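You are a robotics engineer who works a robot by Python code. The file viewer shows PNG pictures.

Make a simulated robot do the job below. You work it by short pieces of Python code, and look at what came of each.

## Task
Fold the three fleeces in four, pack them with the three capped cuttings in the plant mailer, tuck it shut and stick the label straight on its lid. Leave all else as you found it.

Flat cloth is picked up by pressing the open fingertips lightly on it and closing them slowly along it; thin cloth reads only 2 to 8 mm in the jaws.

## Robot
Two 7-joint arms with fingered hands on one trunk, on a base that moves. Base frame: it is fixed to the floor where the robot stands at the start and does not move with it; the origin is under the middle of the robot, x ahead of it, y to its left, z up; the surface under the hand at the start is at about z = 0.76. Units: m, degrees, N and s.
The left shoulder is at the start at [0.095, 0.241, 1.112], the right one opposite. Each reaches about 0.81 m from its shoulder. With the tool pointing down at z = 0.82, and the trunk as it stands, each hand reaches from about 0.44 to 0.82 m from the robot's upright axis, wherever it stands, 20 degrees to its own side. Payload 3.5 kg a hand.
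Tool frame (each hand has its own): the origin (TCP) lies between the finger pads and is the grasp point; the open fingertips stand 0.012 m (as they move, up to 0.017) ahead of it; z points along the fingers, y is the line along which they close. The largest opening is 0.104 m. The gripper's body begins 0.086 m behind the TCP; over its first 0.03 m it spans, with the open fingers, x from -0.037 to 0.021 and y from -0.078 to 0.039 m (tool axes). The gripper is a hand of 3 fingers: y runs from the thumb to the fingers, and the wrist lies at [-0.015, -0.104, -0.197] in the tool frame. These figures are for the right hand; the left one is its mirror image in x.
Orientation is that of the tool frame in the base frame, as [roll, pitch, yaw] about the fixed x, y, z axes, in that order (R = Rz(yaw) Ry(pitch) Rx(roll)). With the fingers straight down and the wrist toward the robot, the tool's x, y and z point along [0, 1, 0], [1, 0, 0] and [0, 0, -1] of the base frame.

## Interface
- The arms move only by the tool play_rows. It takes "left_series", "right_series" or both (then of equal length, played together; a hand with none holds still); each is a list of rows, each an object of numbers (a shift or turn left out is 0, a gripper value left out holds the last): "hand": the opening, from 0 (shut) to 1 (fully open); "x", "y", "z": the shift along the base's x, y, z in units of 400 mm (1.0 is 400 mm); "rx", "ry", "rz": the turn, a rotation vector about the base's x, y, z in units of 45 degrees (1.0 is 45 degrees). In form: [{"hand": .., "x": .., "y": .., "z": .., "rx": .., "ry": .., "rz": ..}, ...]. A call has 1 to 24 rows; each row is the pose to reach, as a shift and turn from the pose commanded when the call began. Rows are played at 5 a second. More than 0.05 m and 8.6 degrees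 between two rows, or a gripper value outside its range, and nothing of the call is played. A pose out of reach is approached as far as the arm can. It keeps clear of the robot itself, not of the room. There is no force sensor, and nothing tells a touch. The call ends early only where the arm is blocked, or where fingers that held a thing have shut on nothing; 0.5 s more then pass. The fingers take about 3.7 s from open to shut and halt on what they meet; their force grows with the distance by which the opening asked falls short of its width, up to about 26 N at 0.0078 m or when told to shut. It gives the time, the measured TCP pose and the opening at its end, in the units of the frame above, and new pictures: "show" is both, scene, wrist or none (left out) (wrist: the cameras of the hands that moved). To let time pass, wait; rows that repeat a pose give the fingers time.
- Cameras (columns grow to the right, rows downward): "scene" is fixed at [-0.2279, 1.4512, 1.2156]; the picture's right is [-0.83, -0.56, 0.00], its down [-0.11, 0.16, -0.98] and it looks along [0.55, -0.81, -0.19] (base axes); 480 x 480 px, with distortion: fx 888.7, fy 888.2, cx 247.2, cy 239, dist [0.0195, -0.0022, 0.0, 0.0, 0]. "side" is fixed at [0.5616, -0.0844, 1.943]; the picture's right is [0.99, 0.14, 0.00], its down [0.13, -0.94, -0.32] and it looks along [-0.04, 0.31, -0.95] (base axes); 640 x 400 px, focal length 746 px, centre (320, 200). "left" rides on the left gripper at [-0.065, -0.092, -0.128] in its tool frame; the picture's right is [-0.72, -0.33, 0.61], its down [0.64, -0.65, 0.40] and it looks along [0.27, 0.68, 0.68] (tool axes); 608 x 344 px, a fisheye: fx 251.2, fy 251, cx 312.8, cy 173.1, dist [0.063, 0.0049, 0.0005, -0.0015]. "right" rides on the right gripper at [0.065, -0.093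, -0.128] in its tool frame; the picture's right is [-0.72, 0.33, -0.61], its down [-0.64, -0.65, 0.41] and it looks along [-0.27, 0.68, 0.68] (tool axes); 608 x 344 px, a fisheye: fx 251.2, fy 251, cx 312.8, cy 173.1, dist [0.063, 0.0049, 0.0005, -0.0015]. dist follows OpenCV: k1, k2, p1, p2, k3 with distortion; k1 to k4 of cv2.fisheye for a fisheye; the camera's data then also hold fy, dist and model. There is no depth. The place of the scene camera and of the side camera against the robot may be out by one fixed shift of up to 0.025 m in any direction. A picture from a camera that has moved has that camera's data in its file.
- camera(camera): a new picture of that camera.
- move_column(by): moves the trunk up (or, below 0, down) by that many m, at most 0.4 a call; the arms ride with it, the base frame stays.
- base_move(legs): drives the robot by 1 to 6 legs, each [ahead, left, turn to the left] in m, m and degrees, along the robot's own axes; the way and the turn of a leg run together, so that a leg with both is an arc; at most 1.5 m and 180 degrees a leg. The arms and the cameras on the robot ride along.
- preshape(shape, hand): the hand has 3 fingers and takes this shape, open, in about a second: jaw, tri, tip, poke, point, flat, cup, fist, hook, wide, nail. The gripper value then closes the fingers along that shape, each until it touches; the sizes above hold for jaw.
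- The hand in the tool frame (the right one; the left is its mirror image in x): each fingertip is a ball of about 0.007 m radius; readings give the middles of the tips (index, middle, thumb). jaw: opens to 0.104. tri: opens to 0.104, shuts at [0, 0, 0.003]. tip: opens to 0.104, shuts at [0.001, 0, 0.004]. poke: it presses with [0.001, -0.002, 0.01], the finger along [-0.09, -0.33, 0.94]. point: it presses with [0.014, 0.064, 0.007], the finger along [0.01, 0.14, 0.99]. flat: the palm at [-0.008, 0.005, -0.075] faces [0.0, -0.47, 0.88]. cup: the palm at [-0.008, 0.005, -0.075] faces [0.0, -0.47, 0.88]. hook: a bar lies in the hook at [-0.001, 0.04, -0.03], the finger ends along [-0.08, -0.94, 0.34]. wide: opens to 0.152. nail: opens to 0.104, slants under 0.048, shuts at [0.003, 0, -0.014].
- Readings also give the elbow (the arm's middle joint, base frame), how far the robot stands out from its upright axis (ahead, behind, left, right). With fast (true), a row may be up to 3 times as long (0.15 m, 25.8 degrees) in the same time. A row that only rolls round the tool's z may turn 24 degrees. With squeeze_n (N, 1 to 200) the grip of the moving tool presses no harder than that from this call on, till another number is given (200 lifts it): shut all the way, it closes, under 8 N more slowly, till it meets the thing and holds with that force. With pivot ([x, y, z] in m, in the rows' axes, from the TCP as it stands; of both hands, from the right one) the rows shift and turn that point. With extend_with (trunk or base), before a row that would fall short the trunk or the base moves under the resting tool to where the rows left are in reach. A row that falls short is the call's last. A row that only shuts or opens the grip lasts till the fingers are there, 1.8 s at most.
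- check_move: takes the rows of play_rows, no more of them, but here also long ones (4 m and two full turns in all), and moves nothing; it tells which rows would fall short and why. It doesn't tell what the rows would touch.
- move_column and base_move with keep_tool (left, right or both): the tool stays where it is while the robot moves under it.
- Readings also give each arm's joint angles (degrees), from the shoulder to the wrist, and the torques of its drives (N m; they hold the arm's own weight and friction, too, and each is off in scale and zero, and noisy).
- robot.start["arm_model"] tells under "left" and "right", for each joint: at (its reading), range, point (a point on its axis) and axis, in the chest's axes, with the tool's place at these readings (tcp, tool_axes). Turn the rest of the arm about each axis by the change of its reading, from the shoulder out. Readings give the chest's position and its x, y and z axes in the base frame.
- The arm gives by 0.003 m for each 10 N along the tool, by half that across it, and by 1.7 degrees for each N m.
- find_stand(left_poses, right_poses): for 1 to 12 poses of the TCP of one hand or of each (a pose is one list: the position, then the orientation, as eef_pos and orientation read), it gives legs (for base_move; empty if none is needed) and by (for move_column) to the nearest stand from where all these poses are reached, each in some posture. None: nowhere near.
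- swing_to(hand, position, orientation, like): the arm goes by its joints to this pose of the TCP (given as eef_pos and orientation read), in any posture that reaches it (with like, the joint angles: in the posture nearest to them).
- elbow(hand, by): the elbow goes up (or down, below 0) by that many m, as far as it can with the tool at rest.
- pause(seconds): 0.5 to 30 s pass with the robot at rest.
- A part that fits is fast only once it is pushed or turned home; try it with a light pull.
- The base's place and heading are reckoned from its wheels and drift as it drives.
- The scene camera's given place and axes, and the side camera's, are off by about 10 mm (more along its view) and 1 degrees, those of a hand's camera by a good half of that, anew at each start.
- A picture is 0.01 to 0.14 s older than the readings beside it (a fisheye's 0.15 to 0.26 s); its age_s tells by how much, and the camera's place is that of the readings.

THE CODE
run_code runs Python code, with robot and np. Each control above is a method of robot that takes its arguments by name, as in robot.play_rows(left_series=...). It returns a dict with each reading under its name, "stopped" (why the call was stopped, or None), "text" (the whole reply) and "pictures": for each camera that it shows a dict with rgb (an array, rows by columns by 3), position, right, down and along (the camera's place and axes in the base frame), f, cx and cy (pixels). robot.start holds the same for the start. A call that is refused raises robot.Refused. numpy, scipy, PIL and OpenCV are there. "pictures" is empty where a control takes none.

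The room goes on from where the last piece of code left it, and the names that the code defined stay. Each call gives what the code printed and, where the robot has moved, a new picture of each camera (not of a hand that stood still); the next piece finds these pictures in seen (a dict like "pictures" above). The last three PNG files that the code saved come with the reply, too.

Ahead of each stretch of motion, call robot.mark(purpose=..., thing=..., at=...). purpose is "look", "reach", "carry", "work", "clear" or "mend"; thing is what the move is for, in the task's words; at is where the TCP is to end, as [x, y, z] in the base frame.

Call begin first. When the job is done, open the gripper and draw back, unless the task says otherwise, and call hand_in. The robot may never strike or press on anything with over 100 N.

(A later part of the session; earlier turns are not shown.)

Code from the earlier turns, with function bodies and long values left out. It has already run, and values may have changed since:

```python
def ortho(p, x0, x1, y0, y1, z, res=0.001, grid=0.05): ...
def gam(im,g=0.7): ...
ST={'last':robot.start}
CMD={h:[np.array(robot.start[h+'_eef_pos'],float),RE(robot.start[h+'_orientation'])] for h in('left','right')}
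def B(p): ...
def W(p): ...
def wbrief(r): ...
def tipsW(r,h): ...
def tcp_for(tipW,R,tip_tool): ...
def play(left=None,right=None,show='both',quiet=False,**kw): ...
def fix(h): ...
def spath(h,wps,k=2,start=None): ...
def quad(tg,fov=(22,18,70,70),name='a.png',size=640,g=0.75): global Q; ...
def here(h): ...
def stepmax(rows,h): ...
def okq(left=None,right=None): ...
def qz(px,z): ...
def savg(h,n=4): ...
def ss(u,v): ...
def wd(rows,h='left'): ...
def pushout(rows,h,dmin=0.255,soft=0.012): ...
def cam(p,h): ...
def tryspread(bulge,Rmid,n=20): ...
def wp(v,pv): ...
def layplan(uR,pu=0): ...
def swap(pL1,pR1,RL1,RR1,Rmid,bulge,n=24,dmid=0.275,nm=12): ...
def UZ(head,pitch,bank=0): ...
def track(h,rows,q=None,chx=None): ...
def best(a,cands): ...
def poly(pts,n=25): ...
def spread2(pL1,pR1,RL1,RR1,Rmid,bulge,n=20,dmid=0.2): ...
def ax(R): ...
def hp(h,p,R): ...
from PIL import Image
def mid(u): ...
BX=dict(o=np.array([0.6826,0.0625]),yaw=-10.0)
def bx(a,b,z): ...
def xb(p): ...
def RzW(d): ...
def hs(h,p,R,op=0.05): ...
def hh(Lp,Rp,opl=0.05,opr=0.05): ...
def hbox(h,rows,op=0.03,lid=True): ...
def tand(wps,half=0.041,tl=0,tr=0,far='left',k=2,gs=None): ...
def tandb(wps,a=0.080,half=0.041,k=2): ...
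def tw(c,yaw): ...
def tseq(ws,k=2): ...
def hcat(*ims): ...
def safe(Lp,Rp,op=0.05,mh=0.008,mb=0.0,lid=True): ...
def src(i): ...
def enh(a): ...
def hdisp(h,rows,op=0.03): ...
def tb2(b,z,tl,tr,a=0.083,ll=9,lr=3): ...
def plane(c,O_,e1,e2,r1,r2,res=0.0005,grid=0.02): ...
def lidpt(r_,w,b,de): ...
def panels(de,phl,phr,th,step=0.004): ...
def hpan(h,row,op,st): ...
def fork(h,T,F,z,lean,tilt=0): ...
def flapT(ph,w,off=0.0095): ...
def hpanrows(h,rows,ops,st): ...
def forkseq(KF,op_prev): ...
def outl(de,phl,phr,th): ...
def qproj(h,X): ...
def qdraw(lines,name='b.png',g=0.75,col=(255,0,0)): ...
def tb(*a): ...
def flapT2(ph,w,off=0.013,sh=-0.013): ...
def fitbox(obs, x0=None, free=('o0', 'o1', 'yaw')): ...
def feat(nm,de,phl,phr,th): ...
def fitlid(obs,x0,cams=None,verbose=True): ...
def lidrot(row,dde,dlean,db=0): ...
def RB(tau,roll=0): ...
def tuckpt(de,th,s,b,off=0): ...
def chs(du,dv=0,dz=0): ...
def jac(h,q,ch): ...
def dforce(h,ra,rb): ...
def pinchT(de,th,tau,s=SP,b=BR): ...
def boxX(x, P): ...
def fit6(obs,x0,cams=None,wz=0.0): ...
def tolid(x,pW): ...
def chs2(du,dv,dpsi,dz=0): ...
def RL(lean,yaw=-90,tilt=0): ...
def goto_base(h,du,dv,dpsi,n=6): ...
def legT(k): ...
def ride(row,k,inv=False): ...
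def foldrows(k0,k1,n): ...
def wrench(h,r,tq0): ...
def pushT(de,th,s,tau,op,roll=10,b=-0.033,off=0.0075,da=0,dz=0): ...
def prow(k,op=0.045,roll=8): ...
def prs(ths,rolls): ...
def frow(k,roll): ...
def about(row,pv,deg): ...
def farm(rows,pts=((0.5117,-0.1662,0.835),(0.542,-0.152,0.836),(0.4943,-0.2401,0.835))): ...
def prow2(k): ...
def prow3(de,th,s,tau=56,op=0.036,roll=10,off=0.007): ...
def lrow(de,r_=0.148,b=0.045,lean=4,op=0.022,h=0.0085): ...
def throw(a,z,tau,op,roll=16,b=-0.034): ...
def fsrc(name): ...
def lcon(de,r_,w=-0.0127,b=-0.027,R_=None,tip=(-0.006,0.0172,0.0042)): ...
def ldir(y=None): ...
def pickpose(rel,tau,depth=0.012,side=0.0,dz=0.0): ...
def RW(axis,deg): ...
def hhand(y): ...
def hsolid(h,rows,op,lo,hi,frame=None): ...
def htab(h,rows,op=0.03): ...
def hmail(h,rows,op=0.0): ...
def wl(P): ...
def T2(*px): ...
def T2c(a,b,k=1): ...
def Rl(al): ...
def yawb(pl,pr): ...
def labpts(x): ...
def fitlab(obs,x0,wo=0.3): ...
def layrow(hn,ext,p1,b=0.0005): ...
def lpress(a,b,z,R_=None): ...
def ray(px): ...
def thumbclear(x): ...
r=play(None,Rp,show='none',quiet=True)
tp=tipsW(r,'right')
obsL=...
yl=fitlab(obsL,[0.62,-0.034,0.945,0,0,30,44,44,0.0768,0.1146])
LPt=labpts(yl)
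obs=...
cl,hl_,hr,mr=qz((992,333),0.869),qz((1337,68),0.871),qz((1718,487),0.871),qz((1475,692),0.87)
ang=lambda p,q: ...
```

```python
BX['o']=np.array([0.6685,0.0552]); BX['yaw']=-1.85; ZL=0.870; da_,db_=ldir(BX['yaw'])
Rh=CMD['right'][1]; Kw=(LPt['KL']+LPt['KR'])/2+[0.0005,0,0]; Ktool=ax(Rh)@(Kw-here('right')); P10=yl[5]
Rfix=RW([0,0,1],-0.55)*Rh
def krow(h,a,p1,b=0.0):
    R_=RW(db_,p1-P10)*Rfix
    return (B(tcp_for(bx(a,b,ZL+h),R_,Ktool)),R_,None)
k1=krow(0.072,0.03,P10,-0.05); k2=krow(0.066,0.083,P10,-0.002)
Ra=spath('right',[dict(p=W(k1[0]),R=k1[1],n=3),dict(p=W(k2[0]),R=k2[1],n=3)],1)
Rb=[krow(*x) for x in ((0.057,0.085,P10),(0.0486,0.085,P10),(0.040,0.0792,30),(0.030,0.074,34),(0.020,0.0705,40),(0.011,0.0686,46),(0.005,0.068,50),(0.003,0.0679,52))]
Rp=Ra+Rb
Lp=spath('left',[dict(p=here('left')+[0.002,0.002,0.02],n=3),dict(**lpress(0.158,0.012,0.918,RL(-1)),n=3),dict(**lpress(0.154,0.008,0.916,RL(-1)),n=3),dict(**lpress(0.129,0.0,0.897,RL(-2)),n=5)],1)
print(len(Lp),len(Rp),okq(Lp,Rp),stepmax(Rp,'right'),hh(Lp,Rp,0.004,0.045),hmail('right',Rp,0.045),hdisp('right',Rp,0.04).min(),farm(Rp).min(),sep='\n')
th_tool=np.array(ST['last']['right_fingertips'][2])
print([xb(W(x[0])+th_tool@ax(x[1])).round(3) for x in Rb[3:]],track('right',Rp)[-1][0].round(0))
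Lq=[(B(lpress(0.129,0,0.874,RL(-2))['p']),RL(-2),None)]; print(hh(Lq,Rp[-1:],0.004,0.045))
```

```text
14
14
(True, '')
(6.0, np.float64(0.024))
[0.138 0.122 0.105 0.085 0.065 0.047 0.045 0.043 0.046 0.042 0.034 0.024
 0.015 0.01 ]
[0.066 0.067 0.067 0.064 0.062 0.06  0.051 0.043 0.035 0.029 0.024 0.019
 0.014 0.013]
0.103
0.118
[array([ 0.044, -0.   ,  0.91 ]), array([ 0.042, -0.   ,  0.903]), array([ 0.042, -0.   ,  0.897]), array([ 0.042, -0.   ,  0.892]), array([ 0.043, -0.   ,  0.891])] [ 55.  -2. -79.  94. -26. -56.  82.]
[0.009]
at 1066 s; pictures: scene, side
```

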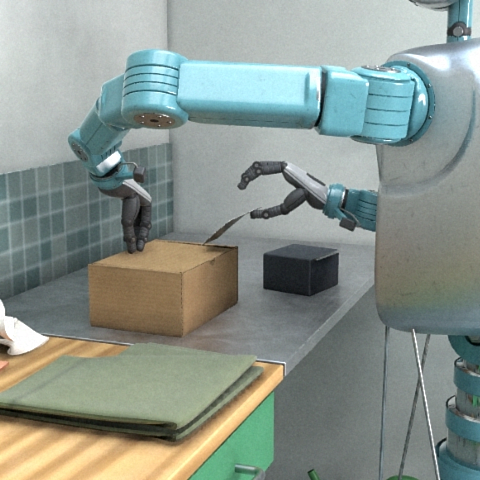

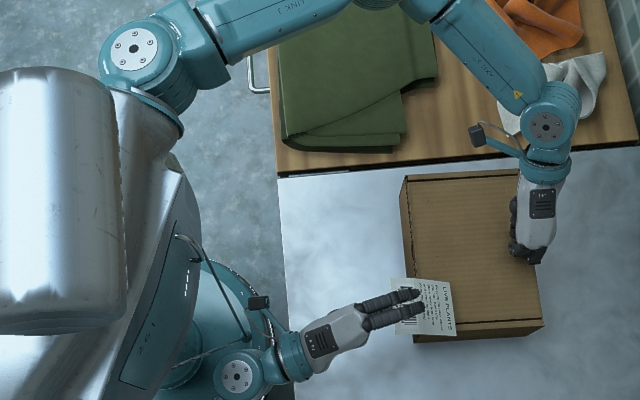

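```python
Lp=spath('left',[dict(p=here('left')+[0.002,0.002,0.02],n=3),dict(**lpress(0.158,0.012,0.918,RL(-2)),n=3),dict(**lpress(0.154,0.008,0.916,RL(-3)),n=3),dict(**lpress(0.130,0.0,0.896,RL(-4)),n=5)],1)
print(okq(Lp,Rp),hh(Lp,Rp,0.004,0.045).min()); assert okq(Lp,Rp)[0]
robot.mark(purpose='mend',thing='label',at=list(Rp[-1][0]))
r=play(Lp,Rp,show='none',quiet=True); print(r.get('bad')); wbrief(r)
quad(bx(0.088,0,0.885),fov=(7,12,60,50),name='a.png',size=900)
cs=fix('side'); im=ortho(cs,0.65,0.86,-0.08,0.19,0.87,res=0.00025,grid=None); Image.fromarray(gam(im,0.75)).save('b.png')
```

```text
(True, '') 0.012
None
  left W [0.797  0.0541 0.8998] err [ 0.0002  0.0001 -0.0004] w 0.0049 tips [[-0.0055, 0.0092, 0.0043], [0.0112, 0.0092, 0.0043], [0.0007, -0.0093, 0.0026]] tq [14.11, -0.91, 5.68, -1.22, 0.52, -0.19, 0.0] elb [0.64 0.34 1.18]
  right W [0.7331 0.0527 0.9161] err [-0.0005  0.0006  0.0001] w 0.0417 tips [[0.0064, 0.0266, 0.004], [-0.0116, 0.0272, 0.0034], [-0.0005, -0.0296, 0.0032]] tq [9.88, -5.34, 5.37, 4.06, -0.57, 0.17, 0.04] elb [ 0.4  -0.26  0.95]
at 1069 s; pictures: scene, right, left, side, a.png, b.png
```

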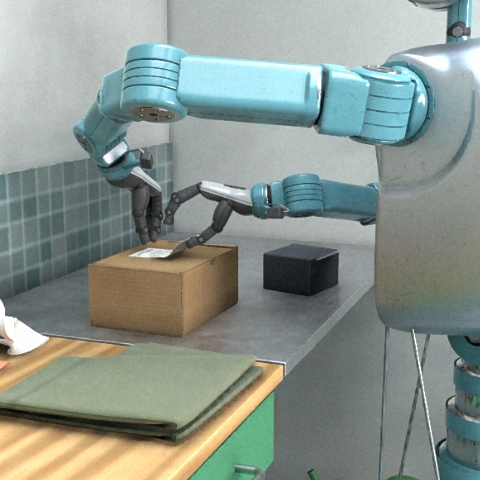

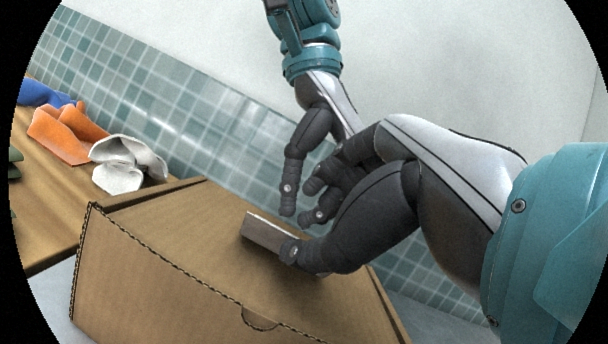

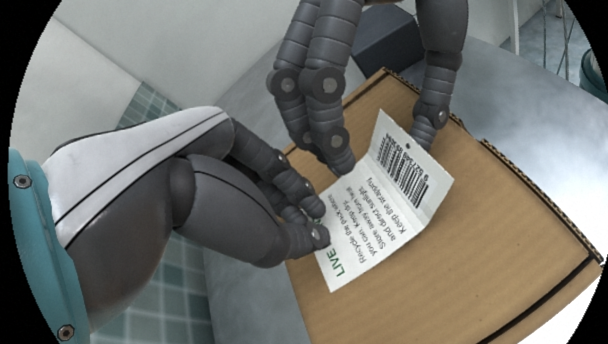

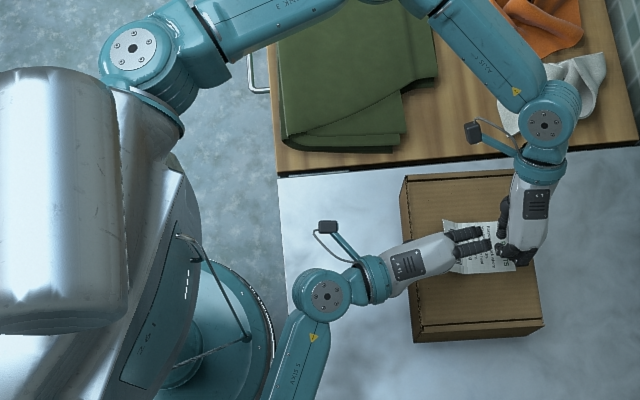

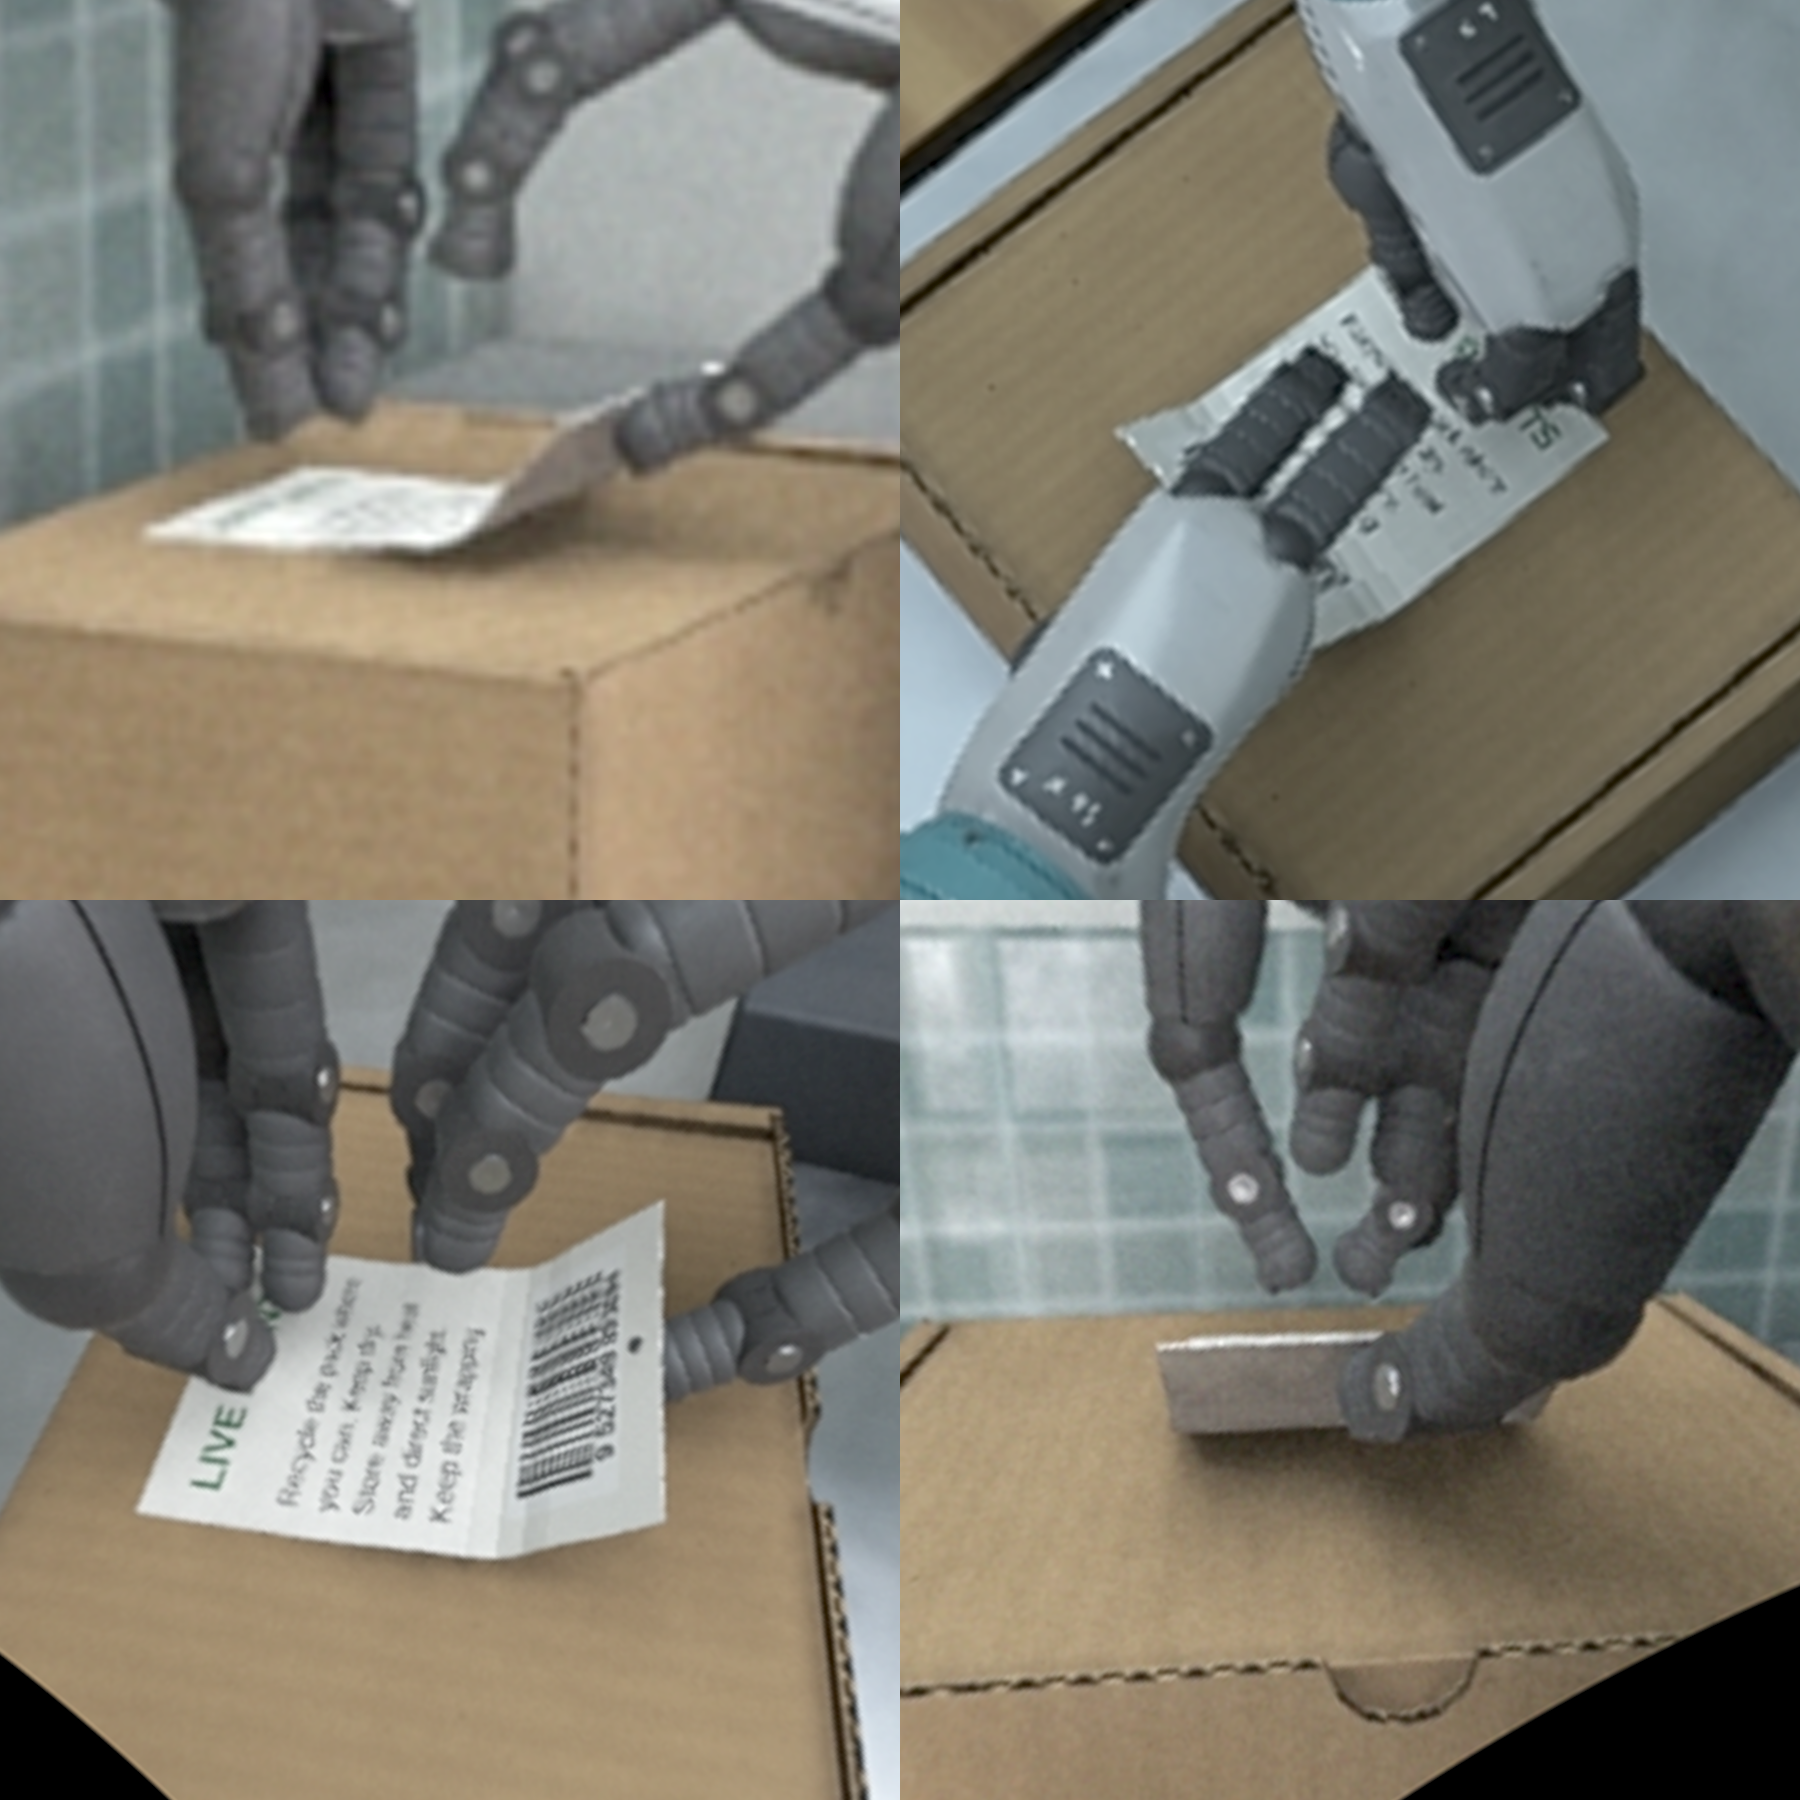

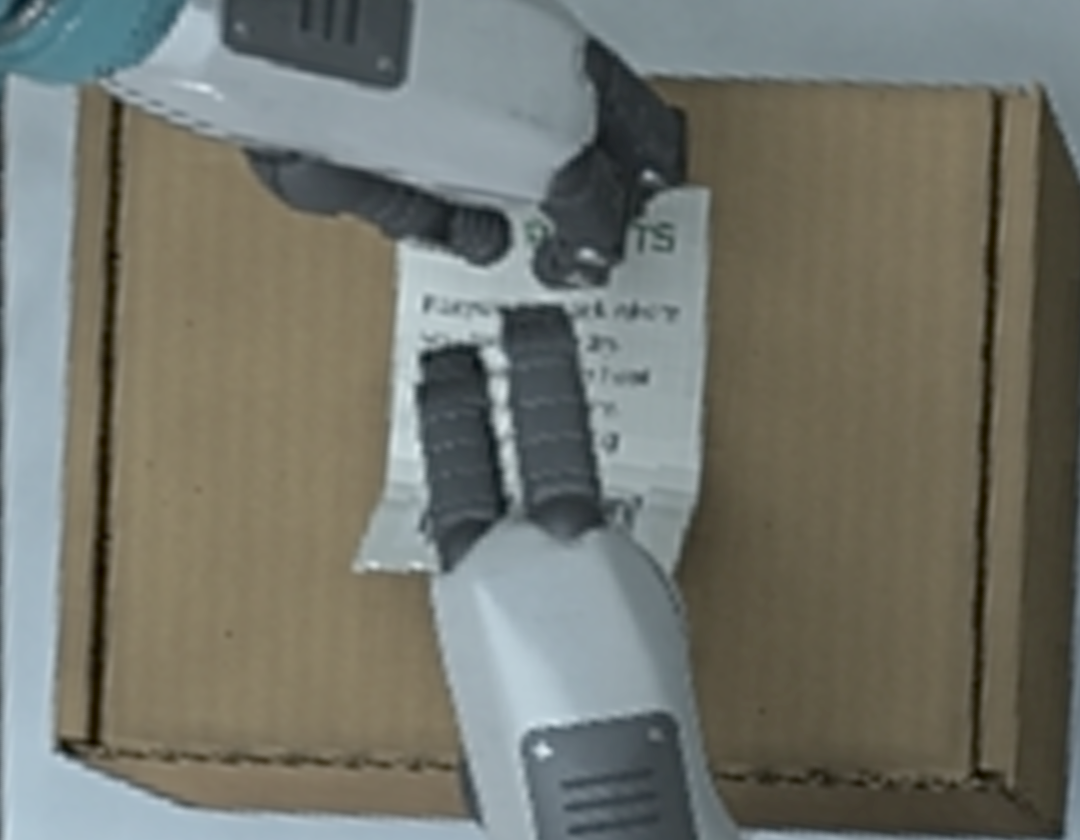

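```python
Lp=[(B(lpress(0.130,0.0,z,RL(-4))['p']),RL(-4),None) for z in (0.889,0.882,0.878,0.8755,0.874)]
pR=here('right'); R0_=CMD['right'][1]
Rp=[(B(pR),R0_,None)]*5+[(B(pR+x*da_+[0,0,z]),R0_,None) for x,z in ((-0.002,-0.002),(-0.0045,-0.0045),(-0.007,-0.0065))]
tq3={h:np.array(ST['last'][h+'_joint torques']) for h in('left','right')}
robot.mark(purpose='mend',thing='label',at=list(Rp[-1][0]))
r=play(Lp,Rp,show='none',quiet=True); print(r.get('bad')); wbrief(r); print(wrench('left',r,tq3['left']),wrench('right',r,tq3['right']))
quad(bx(0.075,0,0.885),fov=(6,12,56,44),name='a.png',size=900)
```

```text
None
  left W [0.7968 0.0525 0.8817] err [ 0.0003 -0.0015  0.0035] w 0.0049 tips [[-0.0055, 0.0092, 0.0043], [0.011, 0.0084, 0.0034], [0.0003, -0.0096, 0.0022]] tq [11.49, -0.02, 3.31, -1.51, -0.35, -0.26, -0.06] elb [0.64 0.34 1.17]
  right W [0.7264 0.0523 0.9096] err [-0.0001  0.0001  0.0001] w 0.0414 tips [[0.0064, 0.0266, 0.004], [-0.0116, 0.0272, 0.0034], [-0.0005, -0.0296, 0.0032]] tq [9.56, -5.25, 4.4, 4.82, -0.36, 0.38, 0.07] elb [ 0.39 -0.26  0.94]
(array([ 1.65,  1.14, -6.19]), array([-2.62,  0.89, -2.37, -0.29, -0.87, -0.07, -0.06])) (array([-3.25, -0.3 ,  0.12]), array([-0.32,  0.09, -0.97,  0.76,  0.21,  0.21,  0.03]))
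at 1071 s; pictures: scene, right, left, side, a.png
```

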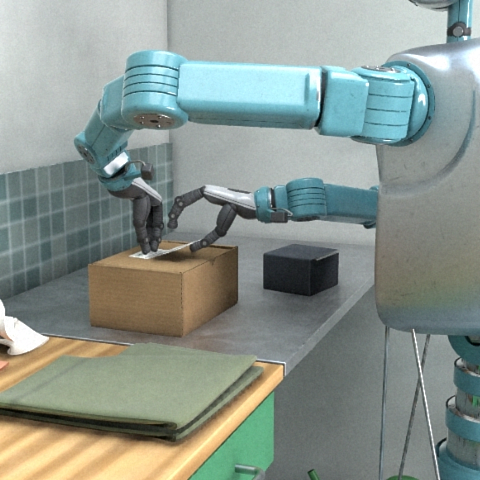

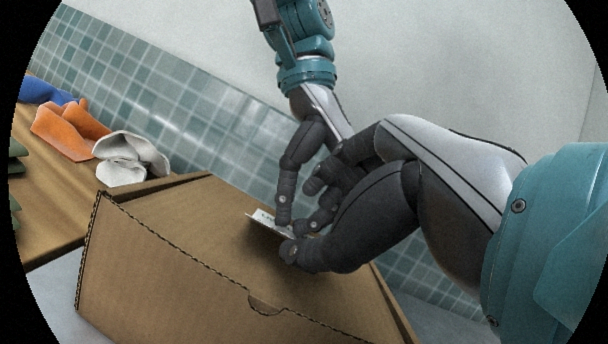

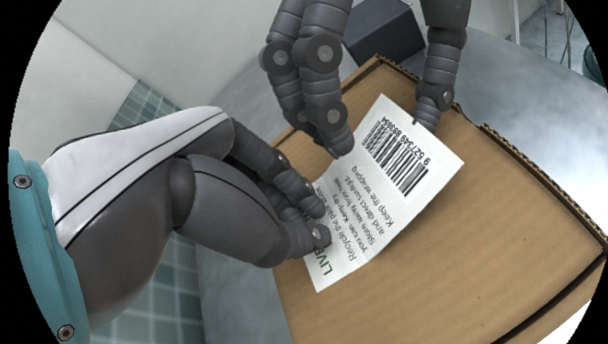

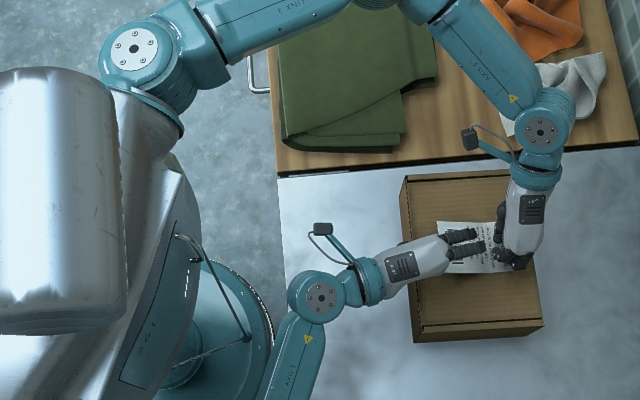

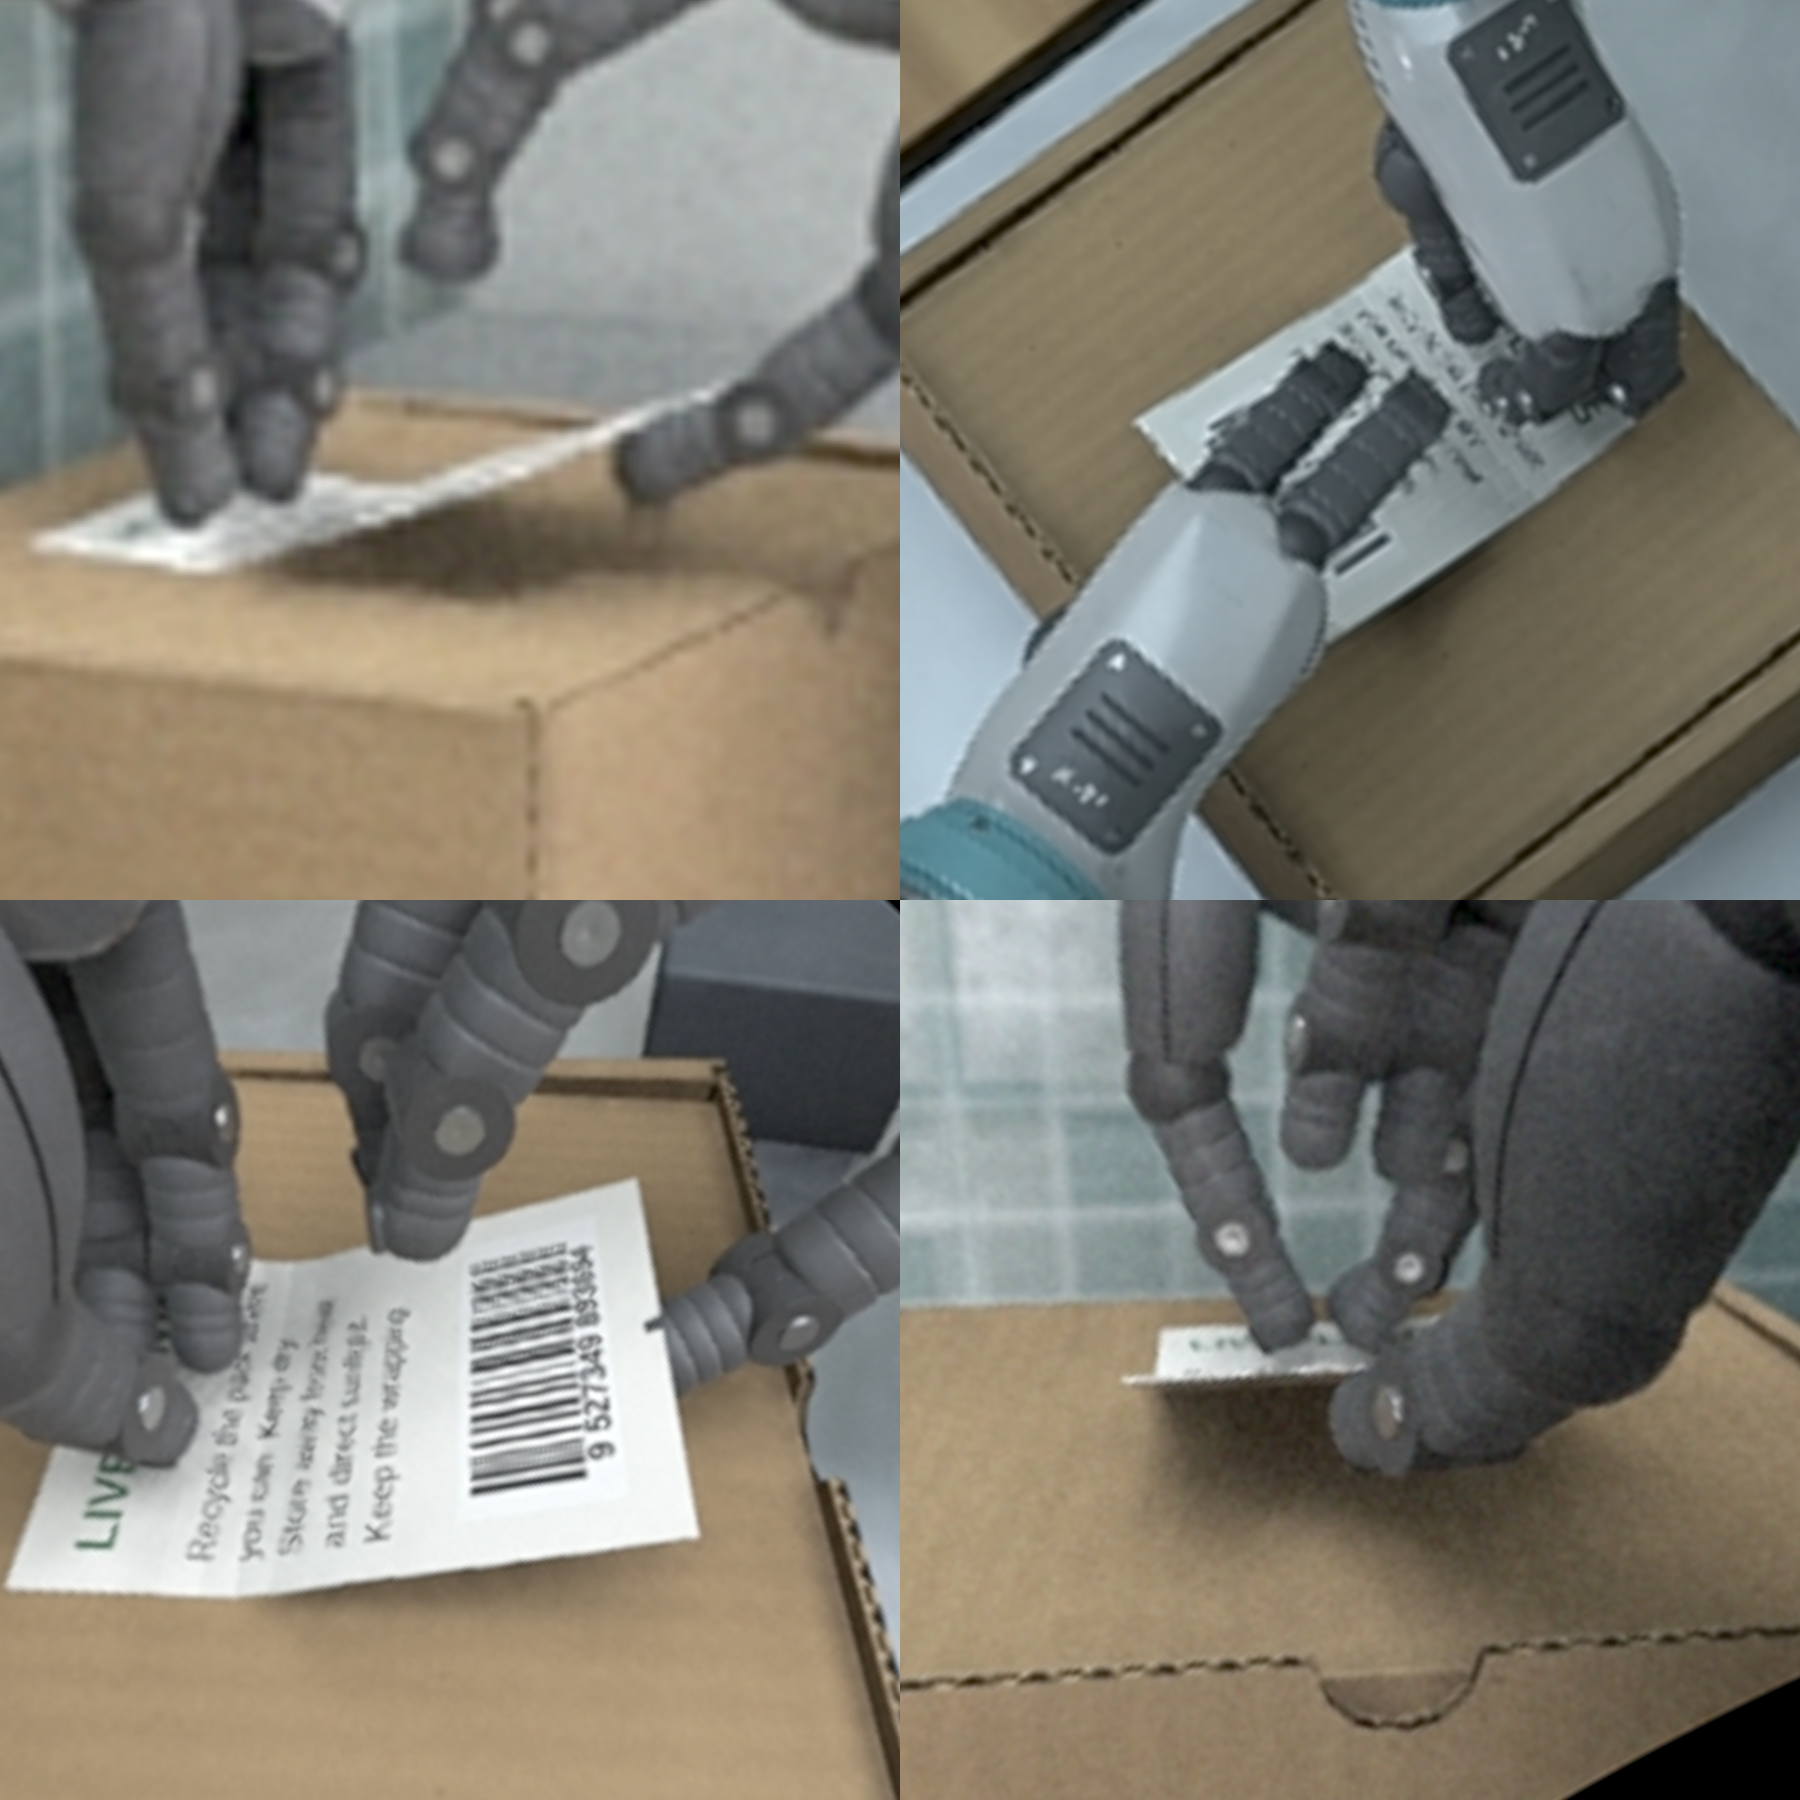

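```python
pR=here('right'); R0_=CMD['right'][1]
Rp=[(B(pR+x*da_+[0,0,z]),R0_,None) for x,z in ((-0.002,-0.001),(-0.004,-0.002),(-0.006,-0.003))]
robot.mark(purpose='mend',thing='label',at=list(Rp[-1][0]))
r=play(None,Rp,show='none',quiet=True); print(r.get('bad')); wbrief(r); print(wrench('left',r,tq3['left']),wrench('right',r,tq3['right']))
quad(bx(0.075,0,0.885),fov=(6,12,56,44),name='a.png',size=900)
```

```text
None
  left W [0.7974 0.0531 0.8823] err [ 0.0008 -0.0008  0.0041] w 0.0047 tips [[-0.0055, 0.0092, 0.0043], [0.0108, 0.0077, 0.0033], [0.0003, -0.0096, 0.0022]] tq [11.25, -0.9, 3.15, -0.68, -0.15, -0.09, 0.0] elb [0.64 0.34 1.17]
  right W [0.7202 0.0526 0.907 ] err [-0.0003  0.0002  0.0005] w 0.0413 tips [[0.0064, 0.0266, 0.004], [-0.0116, 0.0272, 0.0034], [-0.0001, -0.029, 0.0031]] tq [9.39, -5.3, 4.52, 4.41, -0.52, 0.22, 0.04] elb [ 0.39 -0.26  0.94]
(array([ 0.28, -0.02, -6.65]), array([-2.86,  0.01, -2.53,  0.54, -0.67,  0.1 ,  0.  ])) (array([-2.63, -0.6 ,  0.06]), array([-0.49,  0.04, -0.85,  0.35,  0.05,  0.05,  0.  ]))
at 1072 s; pictures: scene, right, side, a.png
```

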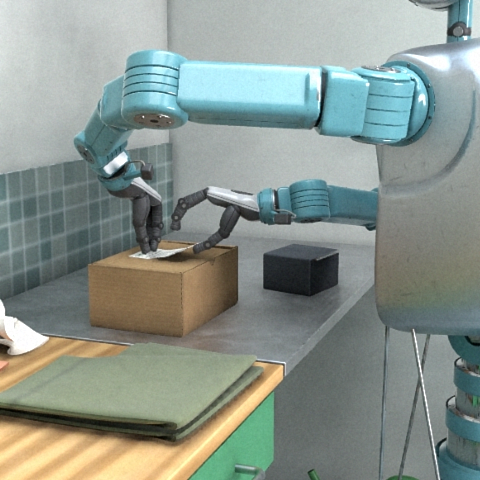

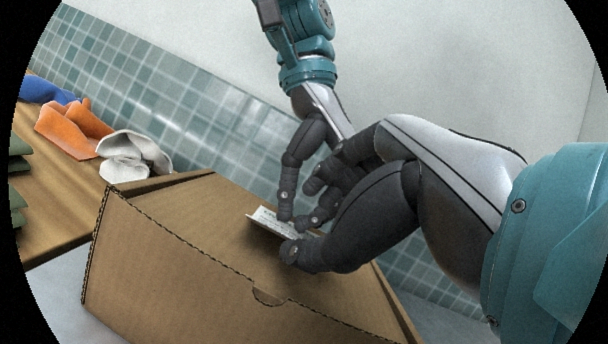

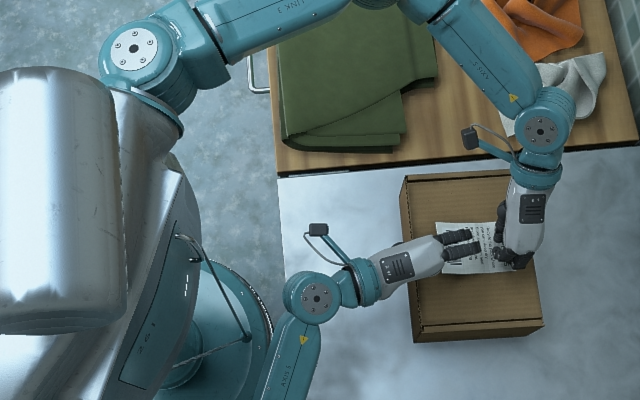

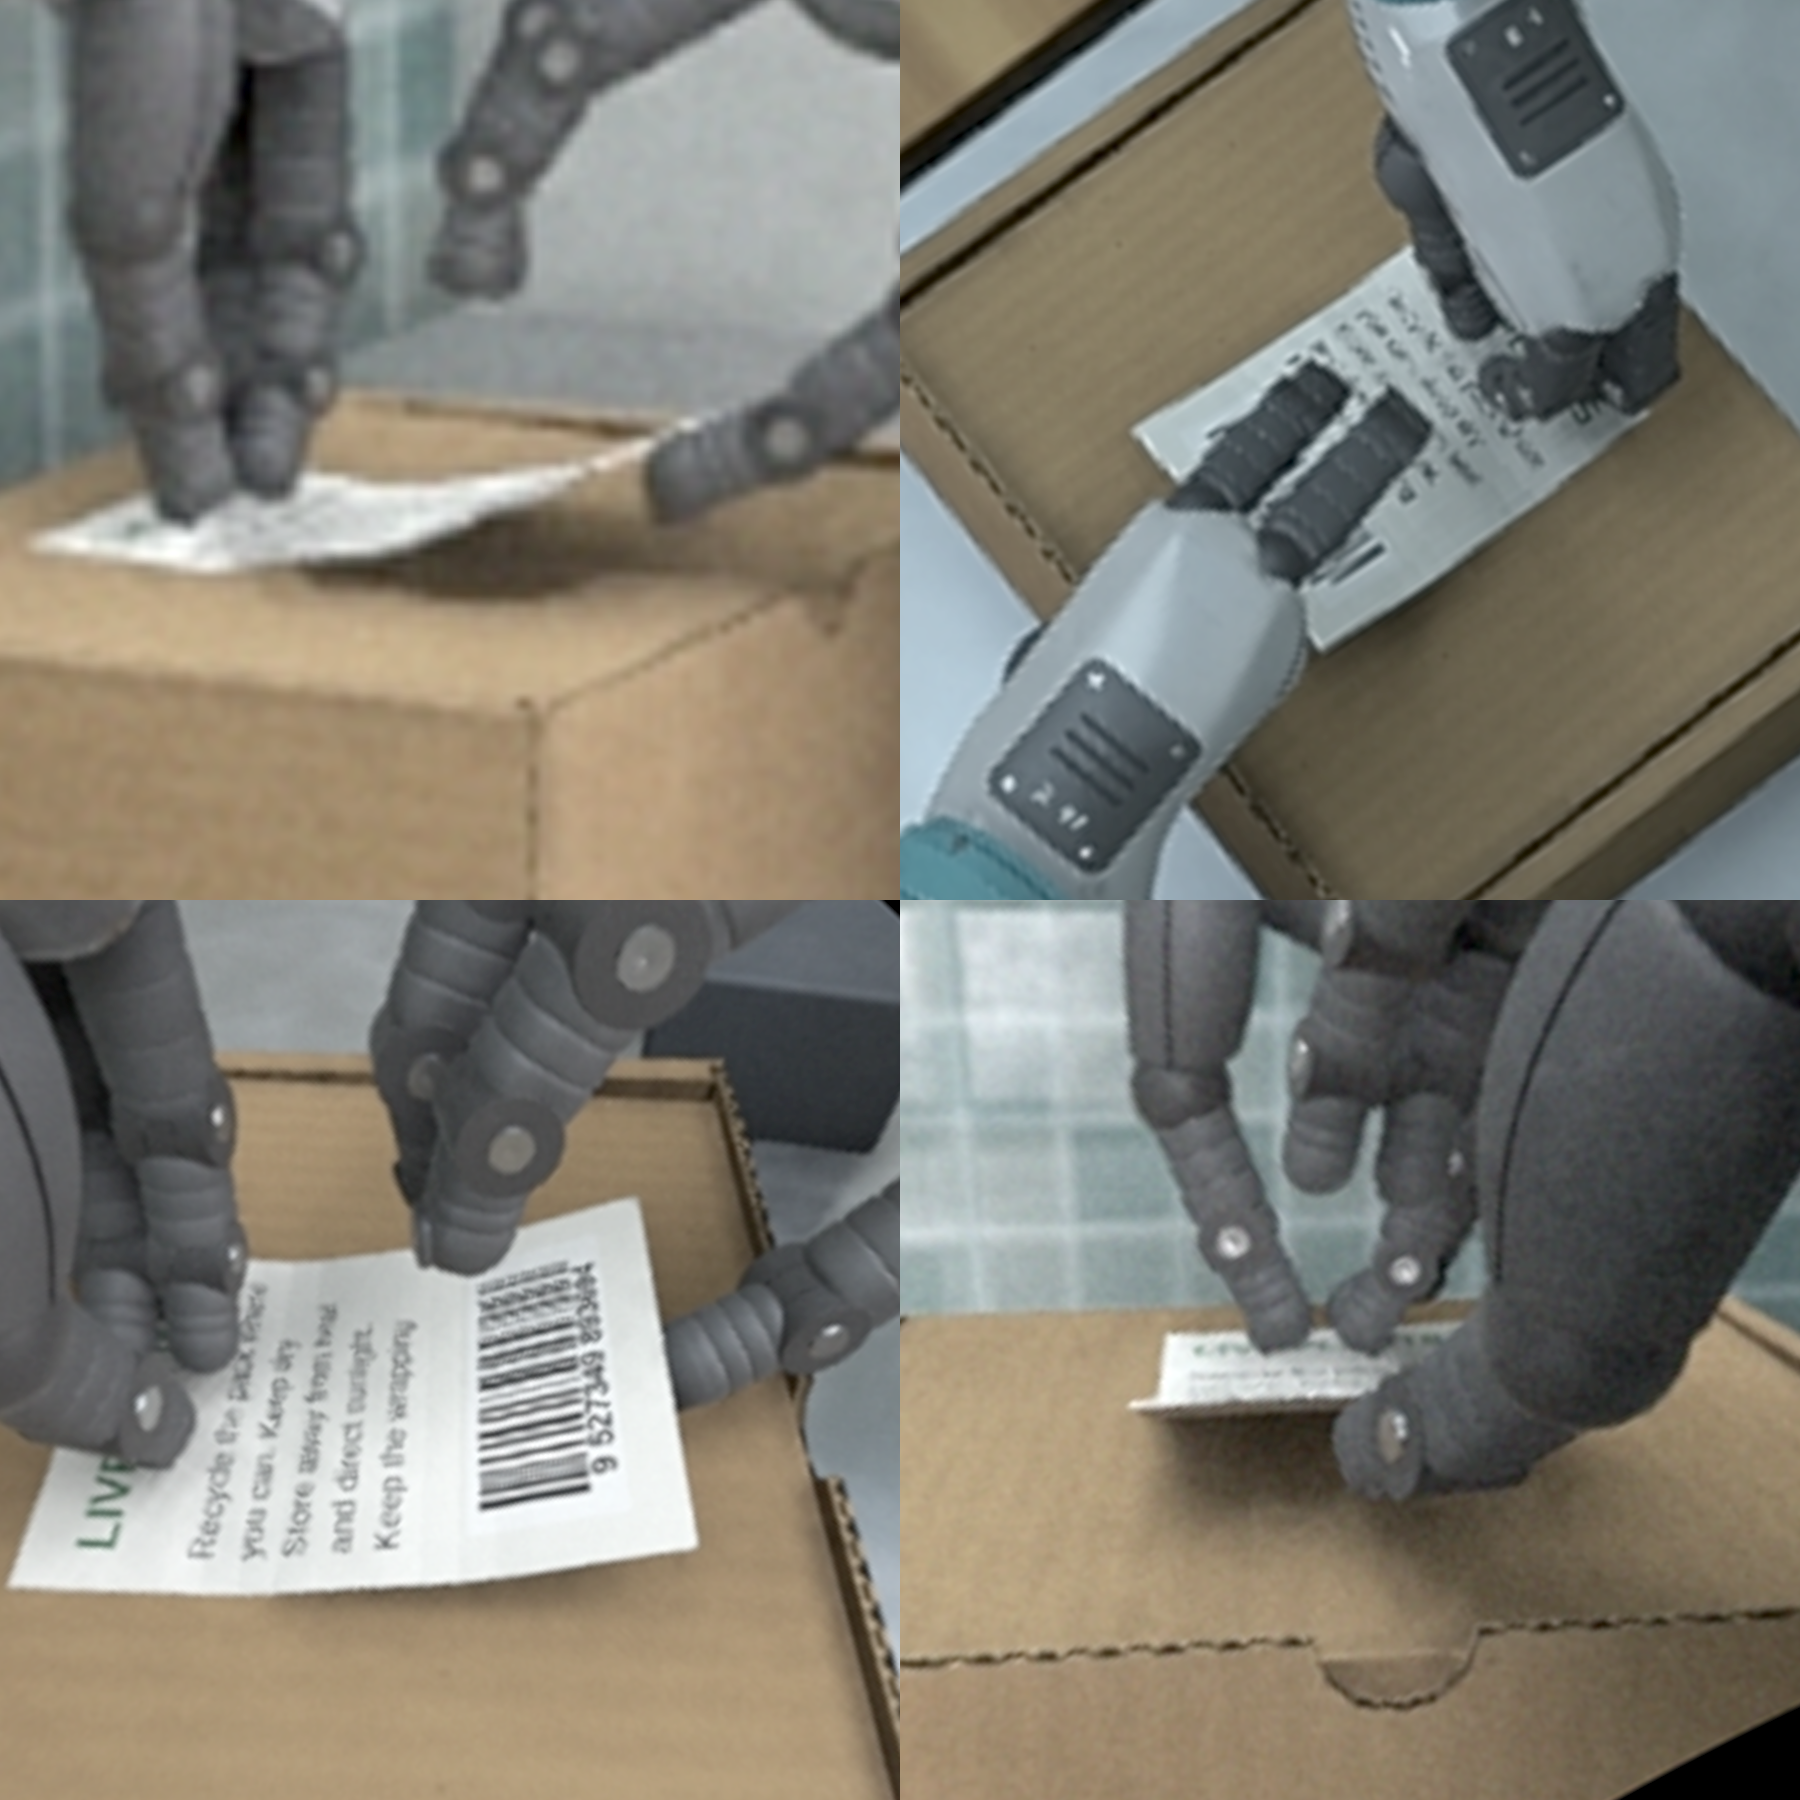

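```python
pR=here('right')
Rp=[(B(pR+x*da_+[0,0,z]),R0_,None) for x,z in ((-0.003,0),(-0.007,0.0005),(-0.012,0.001))]
robot.mark(purpose='clear',thing='label',at=list(Rp[-1][0]))
r=play(None,Rp,show='none',quiet=True); print(r.get('bad')); wbrief(r)
quad(bx(0.075,0,0.885),fov=(6,12,56,44),name='a.png',size=800)
```

```text
None
  left W [0.797  0.0538 0.8819] err [ 0.0002 -0.0002  0.0037] w 0.0054 tips [[-0.0055, 0.0092, 0.0043], [0.0105, 0.0087, 0.0023], [0.0003, -0.0096, 0.0022]] tq [11.55, -1.06, 3.64, -0.71, -0.09, -0.46, -0.02] elb [0.64 0.34 1.17]
  right W [0.7074 0.053  0.9075] err [-0.0011 -0.      0.    ] w 0.0413 tips [[0.0064, 0.0266, 0.004], [-0.0116, 0.0272, 0.0034], [-0.0001, -0.029, 0.0031]] tq [9.41, -5.69, 4.44, 4.43, -0.45, 0.24, 0.09] elb [ 0.38 -0.26  0.93]
at 1073 s; pictures: scene, right, side, a.png
```

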